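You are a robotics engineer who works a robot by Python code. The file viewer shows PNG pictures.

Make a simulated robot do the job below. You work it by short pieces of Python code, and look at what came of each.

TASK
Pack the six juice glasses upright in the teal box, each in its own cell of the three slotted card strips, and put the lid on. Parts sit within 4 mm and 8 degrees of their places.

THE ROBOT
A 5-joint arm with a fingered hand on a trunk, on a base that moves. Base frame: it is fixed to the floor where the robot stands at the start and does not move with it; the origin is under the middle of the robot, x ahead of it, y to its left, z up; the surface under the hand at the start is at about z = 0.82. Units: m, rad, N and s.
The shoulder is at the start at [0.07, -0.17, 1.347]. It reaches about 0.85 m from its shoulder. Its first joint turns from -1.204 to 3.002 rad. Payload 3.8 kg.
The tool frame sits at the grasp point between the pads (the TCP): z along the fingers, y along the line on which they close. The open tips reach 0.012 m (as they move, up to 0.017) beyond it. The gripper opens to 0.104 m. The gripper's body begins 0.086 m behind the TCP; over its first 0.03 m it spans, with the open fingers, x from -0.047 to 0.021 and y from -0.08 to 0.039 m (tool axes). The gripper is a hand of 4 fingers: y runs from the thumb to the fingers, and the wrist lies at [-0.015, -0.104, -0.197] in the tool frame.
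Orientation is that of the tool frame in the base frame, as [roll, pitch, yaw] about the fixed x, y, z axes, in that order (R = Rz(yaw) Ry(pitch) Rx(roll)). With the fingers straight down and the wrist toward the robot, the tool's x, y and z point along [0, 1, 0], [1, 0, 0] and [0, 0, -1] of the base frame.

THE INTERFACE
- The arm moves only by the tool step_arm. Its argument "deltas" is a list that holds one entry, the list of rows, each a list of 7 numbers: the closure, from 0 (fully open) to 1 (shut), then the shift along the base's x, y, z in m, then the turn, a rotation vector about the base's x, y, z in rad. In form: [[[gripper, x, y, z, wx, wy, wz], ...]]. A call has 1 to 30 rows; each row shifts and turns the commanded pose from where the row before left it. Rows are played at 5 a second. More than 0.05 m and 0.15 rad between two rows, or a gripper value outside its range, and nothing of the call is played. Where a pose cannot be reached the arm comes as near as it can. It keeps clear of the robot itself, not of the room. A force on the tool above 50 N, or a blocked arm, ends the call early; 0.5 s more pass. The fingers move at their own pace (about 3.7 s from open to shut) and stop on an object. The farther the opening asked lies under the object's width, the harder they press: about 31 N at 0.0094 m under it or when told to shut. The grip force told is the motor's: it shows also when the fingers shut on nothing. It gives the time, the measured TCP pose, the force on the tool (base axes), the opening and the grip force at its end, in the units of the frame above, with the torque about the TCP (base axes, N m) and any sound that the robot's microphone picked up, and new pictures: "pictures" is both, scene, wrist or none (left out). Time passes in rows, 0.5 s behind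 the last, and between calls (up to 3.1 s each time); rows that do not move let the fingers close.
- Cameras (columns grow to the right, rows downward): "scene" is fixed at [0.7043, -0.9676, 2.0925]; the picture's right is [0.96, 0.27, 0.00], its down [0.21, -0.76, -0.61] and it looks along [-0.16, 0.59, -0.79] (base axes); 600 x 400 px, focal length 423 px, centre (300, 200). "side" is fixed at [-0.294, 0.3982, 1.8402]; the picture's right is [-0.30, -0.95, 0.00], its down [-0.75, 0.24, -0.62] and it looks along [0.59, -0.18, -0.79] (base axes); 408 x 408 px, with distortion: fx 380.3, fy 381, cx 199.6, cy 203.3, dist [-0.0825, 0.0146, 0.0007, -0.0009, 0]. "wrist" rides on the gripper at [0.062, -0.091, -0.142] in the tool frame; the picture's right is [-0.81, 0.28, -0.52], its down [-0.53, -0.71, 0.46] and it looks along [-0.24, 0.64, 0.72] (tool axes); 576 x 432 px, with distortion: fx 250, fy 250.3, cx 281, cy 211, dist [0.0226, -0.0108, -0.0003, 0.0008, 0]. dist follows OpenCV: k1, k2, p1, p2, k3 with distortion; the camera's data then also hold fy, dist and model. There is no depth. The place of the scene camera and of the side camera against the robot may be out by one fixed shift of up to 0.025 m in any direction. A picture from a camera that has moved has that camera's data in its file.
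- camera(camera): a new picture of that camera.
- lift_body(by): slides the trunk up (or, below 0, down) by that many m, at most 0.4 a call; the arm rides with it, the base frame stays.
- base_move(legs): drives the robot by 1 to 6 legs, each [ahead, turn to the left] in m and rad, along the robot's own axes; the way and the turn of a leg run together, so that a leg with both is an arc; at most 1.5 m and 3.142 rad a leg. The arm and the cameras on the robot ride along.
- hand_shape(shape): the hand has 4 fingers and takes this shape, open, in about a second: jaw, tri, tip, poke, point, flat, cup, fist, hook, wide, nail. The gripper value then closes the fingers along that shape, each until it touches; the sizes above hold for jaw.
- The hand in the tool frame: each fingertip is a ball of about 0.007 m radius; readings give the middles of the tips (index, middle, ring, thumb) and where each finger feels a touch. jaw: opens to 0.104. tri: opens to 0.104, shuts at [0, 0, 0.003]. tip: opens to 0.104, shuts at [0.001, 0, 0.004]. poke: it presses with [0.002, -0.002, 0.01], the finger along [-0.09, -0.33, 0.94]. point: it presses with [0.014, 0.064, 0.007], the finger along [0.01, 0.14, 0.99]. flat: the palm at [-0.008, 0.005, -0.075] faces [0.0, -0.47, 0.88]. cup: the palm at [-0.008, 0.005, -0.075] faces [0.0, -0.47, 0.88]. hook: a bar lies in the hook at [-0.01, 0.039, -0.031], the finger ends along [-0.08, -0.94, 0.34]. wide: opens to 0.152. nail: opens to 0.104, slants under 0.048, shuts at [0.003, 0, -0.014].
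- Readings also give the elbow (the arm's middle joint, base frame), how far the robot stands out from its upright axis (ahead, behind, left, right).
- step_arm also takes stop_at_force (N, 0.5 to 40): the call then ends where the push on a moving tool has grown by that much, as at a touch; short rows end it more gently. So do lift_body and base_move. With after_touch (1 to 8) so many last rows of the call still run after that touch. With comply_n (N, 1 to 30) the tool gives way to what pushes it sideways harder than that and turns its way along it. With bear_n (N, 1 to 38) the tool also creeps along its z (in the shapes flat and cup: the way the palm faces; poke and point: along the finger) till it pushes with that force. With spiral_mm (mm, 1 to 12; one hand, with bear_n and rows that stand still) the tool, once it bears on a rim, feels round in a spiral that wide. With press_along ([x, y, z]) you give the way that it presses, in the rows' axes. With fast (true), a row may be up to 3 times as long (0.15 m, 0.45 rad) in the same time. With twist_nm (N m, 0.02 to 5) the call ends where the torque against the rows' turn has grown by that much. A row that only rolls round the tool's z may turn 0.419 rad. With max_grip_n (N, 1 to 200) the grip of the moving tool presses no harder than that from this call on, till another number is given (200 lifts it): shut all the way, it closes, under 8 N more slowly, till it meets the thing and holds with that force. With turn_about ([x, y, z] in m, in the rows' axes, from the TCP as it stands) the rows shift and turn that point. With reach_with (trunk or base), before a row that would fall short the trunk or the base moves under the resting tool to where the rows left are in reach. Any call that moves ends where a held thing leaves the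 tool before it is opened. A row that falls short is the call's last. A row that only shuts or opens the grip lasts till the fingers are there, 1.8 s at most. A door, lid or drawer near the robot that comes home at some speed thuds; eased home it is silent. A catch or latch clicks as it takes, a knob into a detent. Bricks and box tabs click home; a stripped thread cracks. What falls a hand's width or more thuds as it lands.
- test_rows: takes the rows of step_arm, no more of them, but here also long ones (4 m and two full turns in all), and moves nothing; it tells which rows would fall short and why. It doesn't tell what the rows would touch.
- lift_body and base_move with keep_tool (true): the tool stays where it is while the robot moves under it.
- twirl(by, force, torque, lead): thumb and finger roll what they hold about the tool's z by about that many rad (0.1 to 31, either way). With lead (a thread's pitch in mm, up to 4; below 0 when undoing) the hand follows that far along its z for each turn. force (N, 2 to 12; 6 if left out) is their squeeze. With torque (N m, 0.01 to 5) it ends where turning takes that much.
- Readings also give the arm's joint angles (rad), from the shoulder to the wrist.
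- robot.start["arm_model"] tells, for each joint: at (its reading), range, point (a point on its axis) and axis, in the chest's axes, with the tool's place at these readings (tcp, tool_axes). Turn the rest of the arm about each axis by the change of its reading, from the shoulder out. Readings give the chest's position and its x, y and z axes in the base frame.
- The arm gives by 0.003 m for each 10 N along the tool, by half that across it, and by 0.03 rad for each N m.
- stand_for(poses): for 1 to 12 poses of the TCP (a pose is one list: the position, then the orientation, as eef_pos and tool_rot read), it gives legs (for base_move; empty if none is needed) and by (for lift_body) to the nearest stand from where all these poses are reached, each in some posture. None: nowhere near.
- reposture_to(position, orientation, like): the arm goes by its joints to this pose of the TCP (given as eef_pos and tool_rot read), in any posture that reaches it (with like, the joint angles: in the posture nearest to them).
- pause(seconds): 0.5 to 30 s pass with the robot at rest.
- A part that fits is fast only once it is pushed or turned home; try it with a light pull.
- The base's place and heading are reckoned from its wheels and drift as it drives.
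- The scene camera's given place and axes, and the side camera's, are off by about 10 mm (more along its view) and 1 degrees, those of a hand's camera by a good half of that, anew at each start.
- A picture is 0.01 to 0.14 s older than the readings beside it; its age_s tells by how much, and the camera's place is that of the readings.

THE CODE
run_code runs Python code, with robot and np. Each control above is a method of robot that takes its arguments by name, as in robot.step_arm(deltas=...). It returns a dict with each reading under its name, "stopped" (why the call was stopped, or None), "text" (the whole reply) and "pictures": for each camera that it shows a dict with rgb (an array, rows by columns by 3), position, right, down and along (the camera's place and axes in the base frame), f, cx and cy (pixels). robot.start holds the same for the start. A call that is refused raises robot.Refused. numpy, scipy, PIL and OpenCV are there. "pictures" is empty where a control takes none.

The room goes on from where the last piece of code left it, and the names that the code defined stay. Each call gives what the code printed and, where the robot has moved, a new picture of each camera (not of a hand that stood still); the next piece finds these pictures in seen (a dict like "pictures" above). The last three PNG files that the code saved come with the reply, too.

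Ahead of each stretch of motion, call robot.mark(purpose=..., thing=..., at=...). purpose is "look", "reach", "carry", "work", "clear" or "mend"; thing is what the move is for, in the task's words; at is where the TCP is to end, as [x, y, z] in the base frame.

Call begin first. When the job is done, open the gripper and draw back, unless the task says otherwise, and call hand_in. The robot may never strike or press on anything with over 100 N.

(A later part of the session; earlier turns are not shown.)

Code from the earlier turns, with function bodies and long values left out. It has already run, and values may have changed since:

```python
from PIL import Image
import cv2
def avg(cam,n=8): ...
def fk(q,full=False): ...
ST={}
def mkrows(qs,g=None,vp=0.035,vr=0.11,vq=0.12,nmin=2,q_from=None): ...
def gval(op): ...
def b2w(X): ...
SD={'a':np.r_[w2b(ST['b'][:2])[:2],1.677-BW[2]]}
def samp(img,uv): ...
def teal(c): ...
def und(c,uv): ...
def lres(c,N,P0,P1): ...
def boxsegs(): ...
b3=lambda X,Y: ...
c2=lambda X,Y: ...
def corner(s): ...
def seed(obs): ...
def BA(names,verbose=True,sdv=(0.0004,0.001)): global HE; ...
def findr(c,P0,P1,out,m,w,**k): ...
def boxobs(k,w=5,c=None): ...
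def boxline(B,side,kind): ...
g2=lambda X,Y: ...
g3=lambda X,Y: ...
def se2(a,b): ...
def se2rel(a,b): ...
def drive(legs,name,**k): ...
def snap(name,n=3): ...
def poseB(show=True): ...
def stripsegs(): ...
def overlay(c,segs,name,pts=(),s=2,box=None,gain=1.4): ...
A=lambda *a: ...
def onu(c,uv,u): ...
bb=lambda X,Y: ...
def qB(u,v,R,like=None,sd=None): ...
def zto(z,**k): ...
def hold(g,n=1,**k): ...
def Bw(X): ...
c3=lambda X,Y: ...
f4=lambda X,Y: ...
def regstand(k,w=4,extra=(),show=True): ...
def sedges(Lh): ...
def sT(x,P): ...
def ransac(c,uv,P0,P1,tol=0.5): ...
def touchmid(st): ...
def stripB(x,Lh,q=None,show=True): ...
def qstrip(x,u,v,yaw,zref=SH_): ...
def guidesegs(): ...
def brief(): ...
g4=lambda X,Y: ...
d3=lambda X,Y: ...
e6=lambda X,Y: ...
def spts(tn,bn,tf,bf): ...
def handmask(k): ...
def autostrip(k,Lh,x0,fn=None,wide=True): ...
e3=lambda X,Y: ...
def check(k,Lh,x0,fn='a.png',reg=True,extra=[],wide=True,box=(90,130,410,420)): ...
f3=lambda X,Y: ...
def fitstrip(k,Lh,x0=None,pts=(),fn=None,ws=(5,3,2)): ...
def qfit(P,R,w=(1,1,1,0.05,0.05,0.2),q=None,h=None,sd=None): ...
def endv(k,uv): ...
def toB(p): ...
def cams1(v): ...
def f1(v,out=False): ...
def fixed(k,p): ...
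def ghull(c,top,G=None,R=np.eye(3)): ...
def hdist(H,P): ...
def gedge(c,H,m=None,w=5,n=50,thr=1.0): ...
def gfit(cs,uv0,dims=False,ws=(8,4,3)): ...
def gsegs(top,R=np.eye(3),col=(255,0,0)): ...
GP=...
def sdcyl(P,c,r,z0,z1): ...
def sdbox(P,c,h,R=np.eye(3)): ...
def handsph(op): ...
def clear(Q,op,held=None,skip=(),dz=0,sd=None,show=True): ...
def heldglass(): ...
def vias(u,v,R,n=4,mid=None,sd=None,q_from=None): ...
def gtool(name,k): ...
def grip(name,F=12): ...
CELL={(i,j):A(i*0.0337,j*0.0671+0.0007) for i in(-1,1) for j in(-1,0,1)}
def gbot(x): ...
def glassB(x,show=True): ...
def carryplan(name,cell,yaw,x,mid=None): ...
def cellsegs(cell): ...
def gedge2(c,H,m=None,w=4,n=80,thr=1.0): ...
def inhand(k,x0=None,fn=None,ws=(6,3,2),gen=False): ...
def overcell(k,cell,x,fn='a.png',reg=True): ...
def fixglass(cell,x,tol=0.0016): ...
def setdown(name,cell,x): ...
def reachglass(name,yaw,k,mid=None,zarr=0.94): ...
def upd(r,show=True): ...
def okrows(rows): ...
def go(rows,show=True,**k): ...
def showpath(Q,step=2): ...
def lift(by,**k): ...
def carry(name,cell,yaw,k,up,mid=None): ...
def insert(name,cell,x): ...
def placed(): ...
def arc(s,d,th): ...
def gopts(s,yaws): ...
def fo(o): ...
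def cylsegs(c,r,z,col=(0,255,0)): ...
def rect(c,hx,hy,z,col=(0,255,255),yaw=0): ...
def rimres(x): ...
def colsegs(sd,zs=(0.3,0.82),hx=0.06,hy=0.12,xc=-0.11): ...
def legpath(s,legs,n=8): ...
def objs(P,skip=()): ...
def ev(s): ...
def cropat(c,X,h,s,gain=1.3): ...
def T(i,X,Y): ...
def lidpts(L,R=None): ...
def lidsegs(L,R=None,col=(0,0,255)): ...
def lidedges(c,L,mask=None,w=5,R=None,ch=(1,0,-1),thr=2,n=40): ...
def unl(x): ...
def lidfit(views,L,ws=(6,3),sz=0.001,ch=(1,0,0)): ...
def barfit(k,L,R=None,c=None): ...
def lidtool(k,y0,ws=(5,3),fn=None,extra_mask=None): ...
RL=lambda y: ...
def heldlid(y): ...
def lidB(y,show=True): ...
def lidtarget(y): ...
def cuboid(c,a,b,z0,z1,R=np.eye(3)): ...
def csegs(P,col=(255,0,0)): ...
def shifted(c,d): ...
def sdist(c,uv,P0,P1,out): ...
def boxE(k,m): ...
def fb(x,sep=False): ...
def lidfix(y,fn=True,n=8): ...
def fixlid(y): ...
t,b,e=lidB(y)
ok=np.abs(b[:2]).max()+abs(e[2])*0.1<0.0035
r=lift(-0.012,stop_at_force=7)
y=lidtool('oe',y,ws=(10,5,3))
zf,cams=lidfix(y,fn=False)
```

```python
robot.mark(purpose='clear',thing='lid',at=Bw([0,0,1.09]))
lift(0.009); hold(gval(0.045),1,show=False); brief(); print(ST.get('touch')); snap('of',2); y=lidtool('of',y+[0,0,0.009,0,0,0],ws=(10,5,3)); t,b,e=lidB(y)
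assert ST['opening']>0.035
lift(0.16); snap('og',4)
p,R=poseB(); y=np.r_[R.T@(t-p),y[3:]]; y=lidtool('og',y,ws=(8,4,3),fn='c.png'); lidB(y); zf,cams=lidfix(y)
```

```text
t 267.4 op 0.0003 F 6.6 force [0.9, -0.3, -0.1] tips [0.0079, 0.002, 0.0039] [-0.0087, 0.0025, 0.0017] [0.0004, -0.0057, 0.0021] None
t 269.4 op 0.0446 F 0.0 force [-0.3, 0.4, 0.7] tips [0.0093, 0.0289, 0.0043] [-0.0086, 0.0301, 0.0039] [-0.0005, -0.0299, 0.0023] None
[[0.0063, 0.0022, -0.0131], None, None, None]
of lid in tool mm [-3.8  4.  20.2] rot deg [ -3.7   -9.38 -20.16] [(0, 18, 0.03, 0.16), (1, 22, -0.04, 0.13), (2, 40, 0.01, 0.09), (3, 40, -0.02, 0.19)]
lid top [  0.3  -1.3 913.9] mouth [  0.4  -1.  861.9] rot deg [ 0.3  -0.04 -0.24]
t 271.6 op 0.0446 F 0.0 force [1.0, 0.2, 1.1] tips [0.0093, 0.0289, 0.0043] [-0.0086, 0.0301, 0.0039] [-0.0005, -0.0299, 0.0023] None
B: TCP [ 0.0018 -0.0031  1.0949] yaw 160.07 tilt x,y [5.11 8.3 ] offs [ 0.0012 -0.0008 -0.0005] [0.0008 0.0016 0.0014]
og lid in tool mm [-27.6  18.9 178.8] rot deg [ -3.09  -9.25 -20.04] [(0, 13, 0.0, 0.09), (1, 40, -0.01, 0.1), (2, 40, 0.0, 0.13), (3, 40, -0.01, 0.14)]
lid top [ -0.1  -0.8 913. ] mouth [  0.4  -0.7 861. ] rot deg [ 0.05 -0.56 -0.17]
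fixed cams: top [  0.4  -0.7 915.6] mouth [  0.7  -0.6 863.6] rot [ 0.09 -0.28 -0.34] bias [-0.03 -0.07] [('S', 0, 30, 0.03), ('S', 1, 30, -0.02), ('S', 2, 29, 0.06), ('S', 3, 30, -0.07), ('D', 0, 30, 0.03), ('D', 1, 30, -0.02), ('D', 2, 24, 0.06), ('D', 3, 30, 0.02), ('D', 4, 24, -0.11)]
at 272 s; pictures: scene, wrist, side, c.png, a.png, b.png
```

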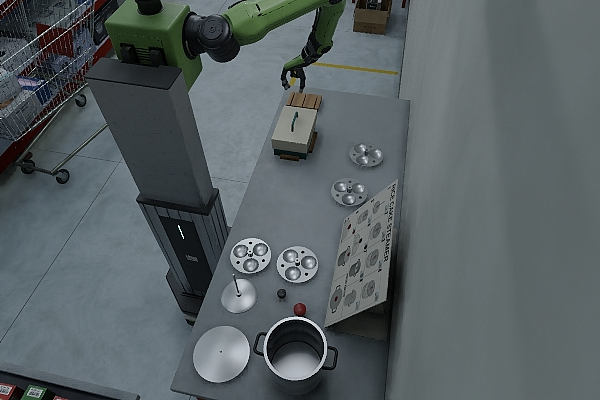

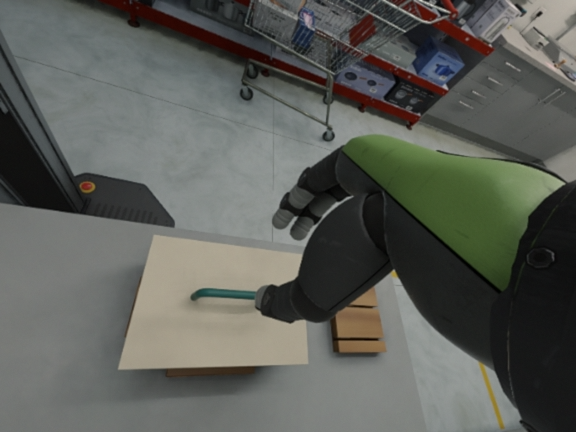

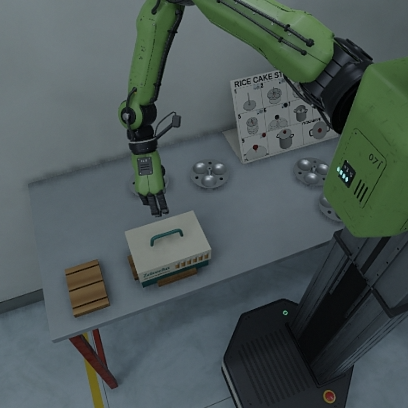

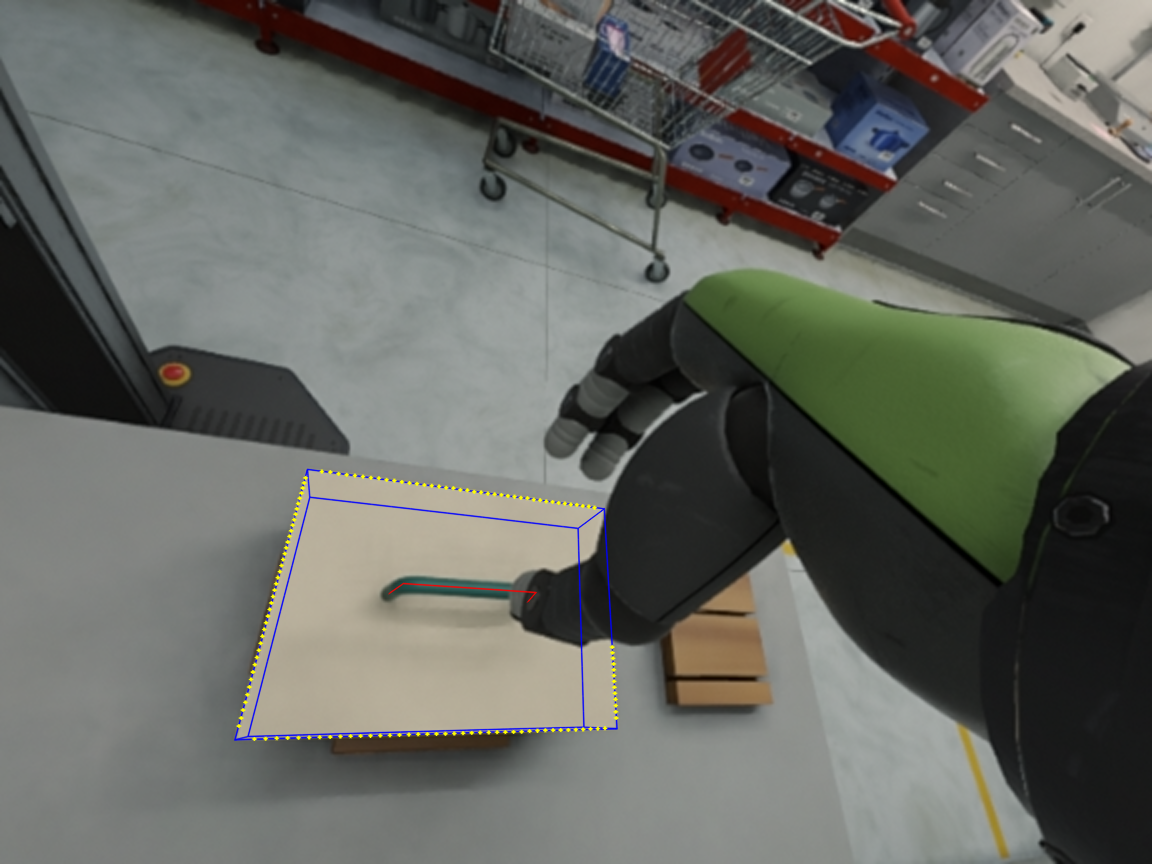

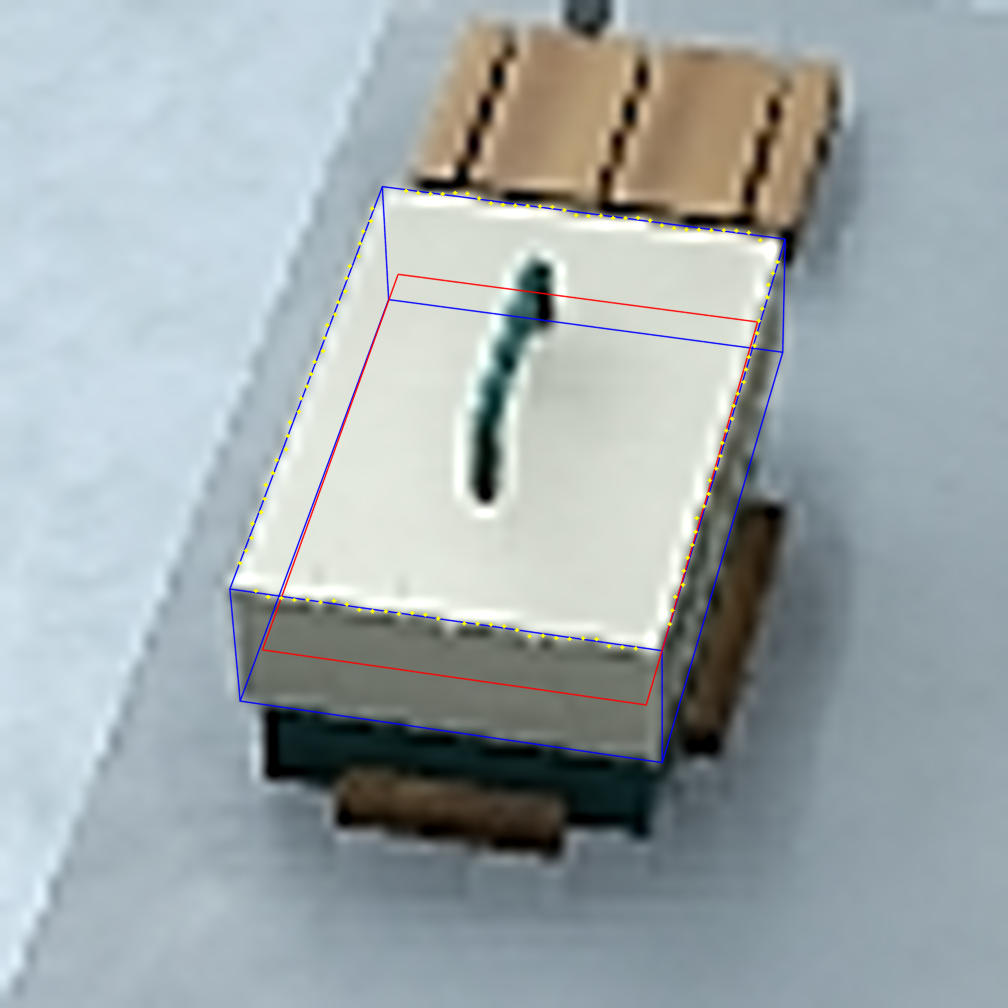

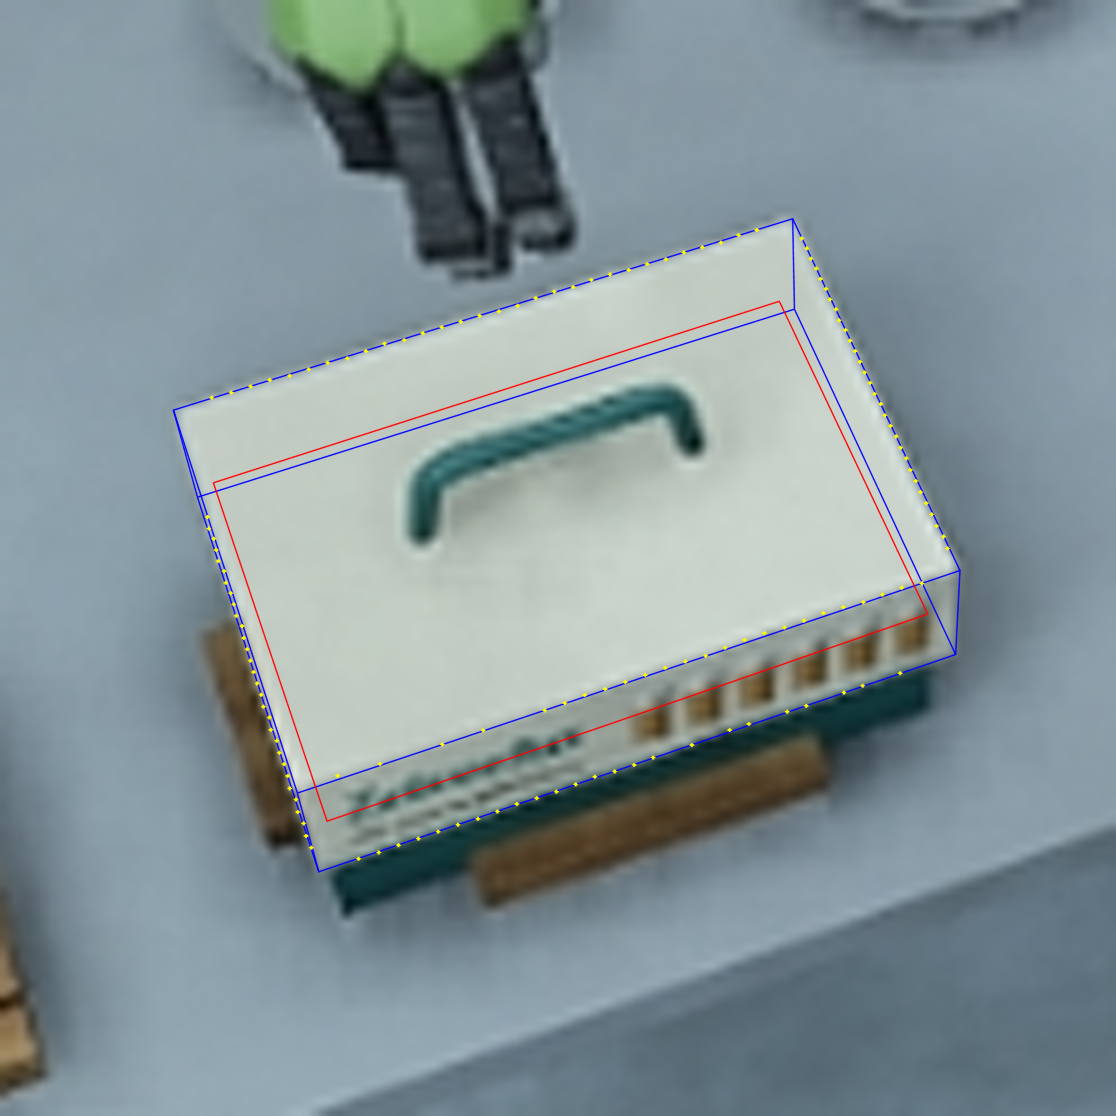

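```python
a0=np.array(robot.start['pictures']['scene']['rgb'],np.float32); a1=np.array(avg('scene',4)['rgb'],np.float32)
f=lambda a:np.clip(cv2.resize(a[70:400,165:425],None,fx=2.5,fy=2.5,interpolation=cv2.INTER_CUBIC)*1.6,0,255).astype(np.uint8)
Image.fromarray(np.hstack([f(a0),f(a1)])).save('a.png')
print({k:((v[:2]-min(CELL.values(),key=lambda c:np.linalg.norm(c-v[:2])))*1000).round(1) for k,v in GP.items()})
```

```text
{'g1': array([-0.1,  0.1]), 'g2': array([ 0.9, -0.3]), 'g3': array([ 1.9, -0.7]), 'g4': array([-0.7, -2.2]), 'g5': array([0.7, 1.2]), 'g6': array([ 1. , -1.9])}
at 272 s; pictures: a.png
```

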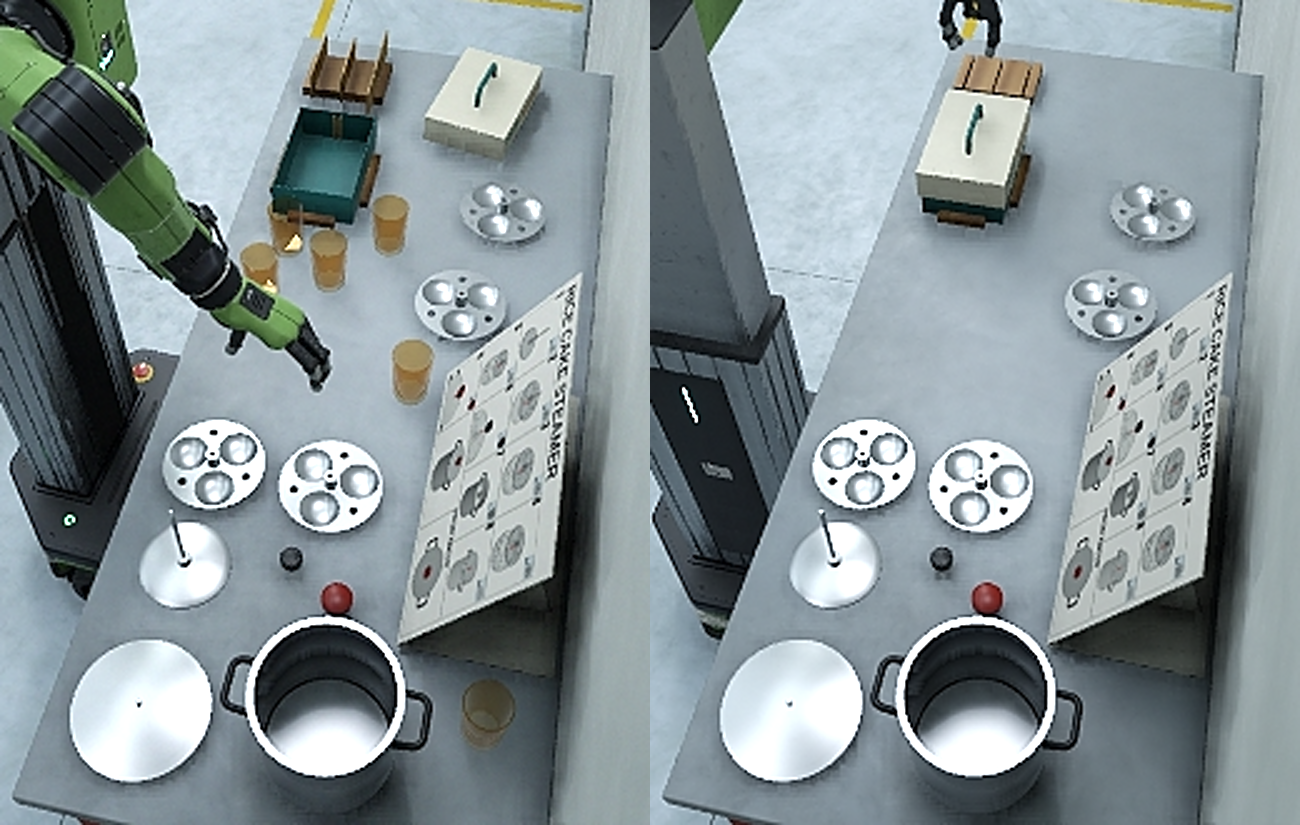

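Request:
hand_in()

```text
Handed in.
```

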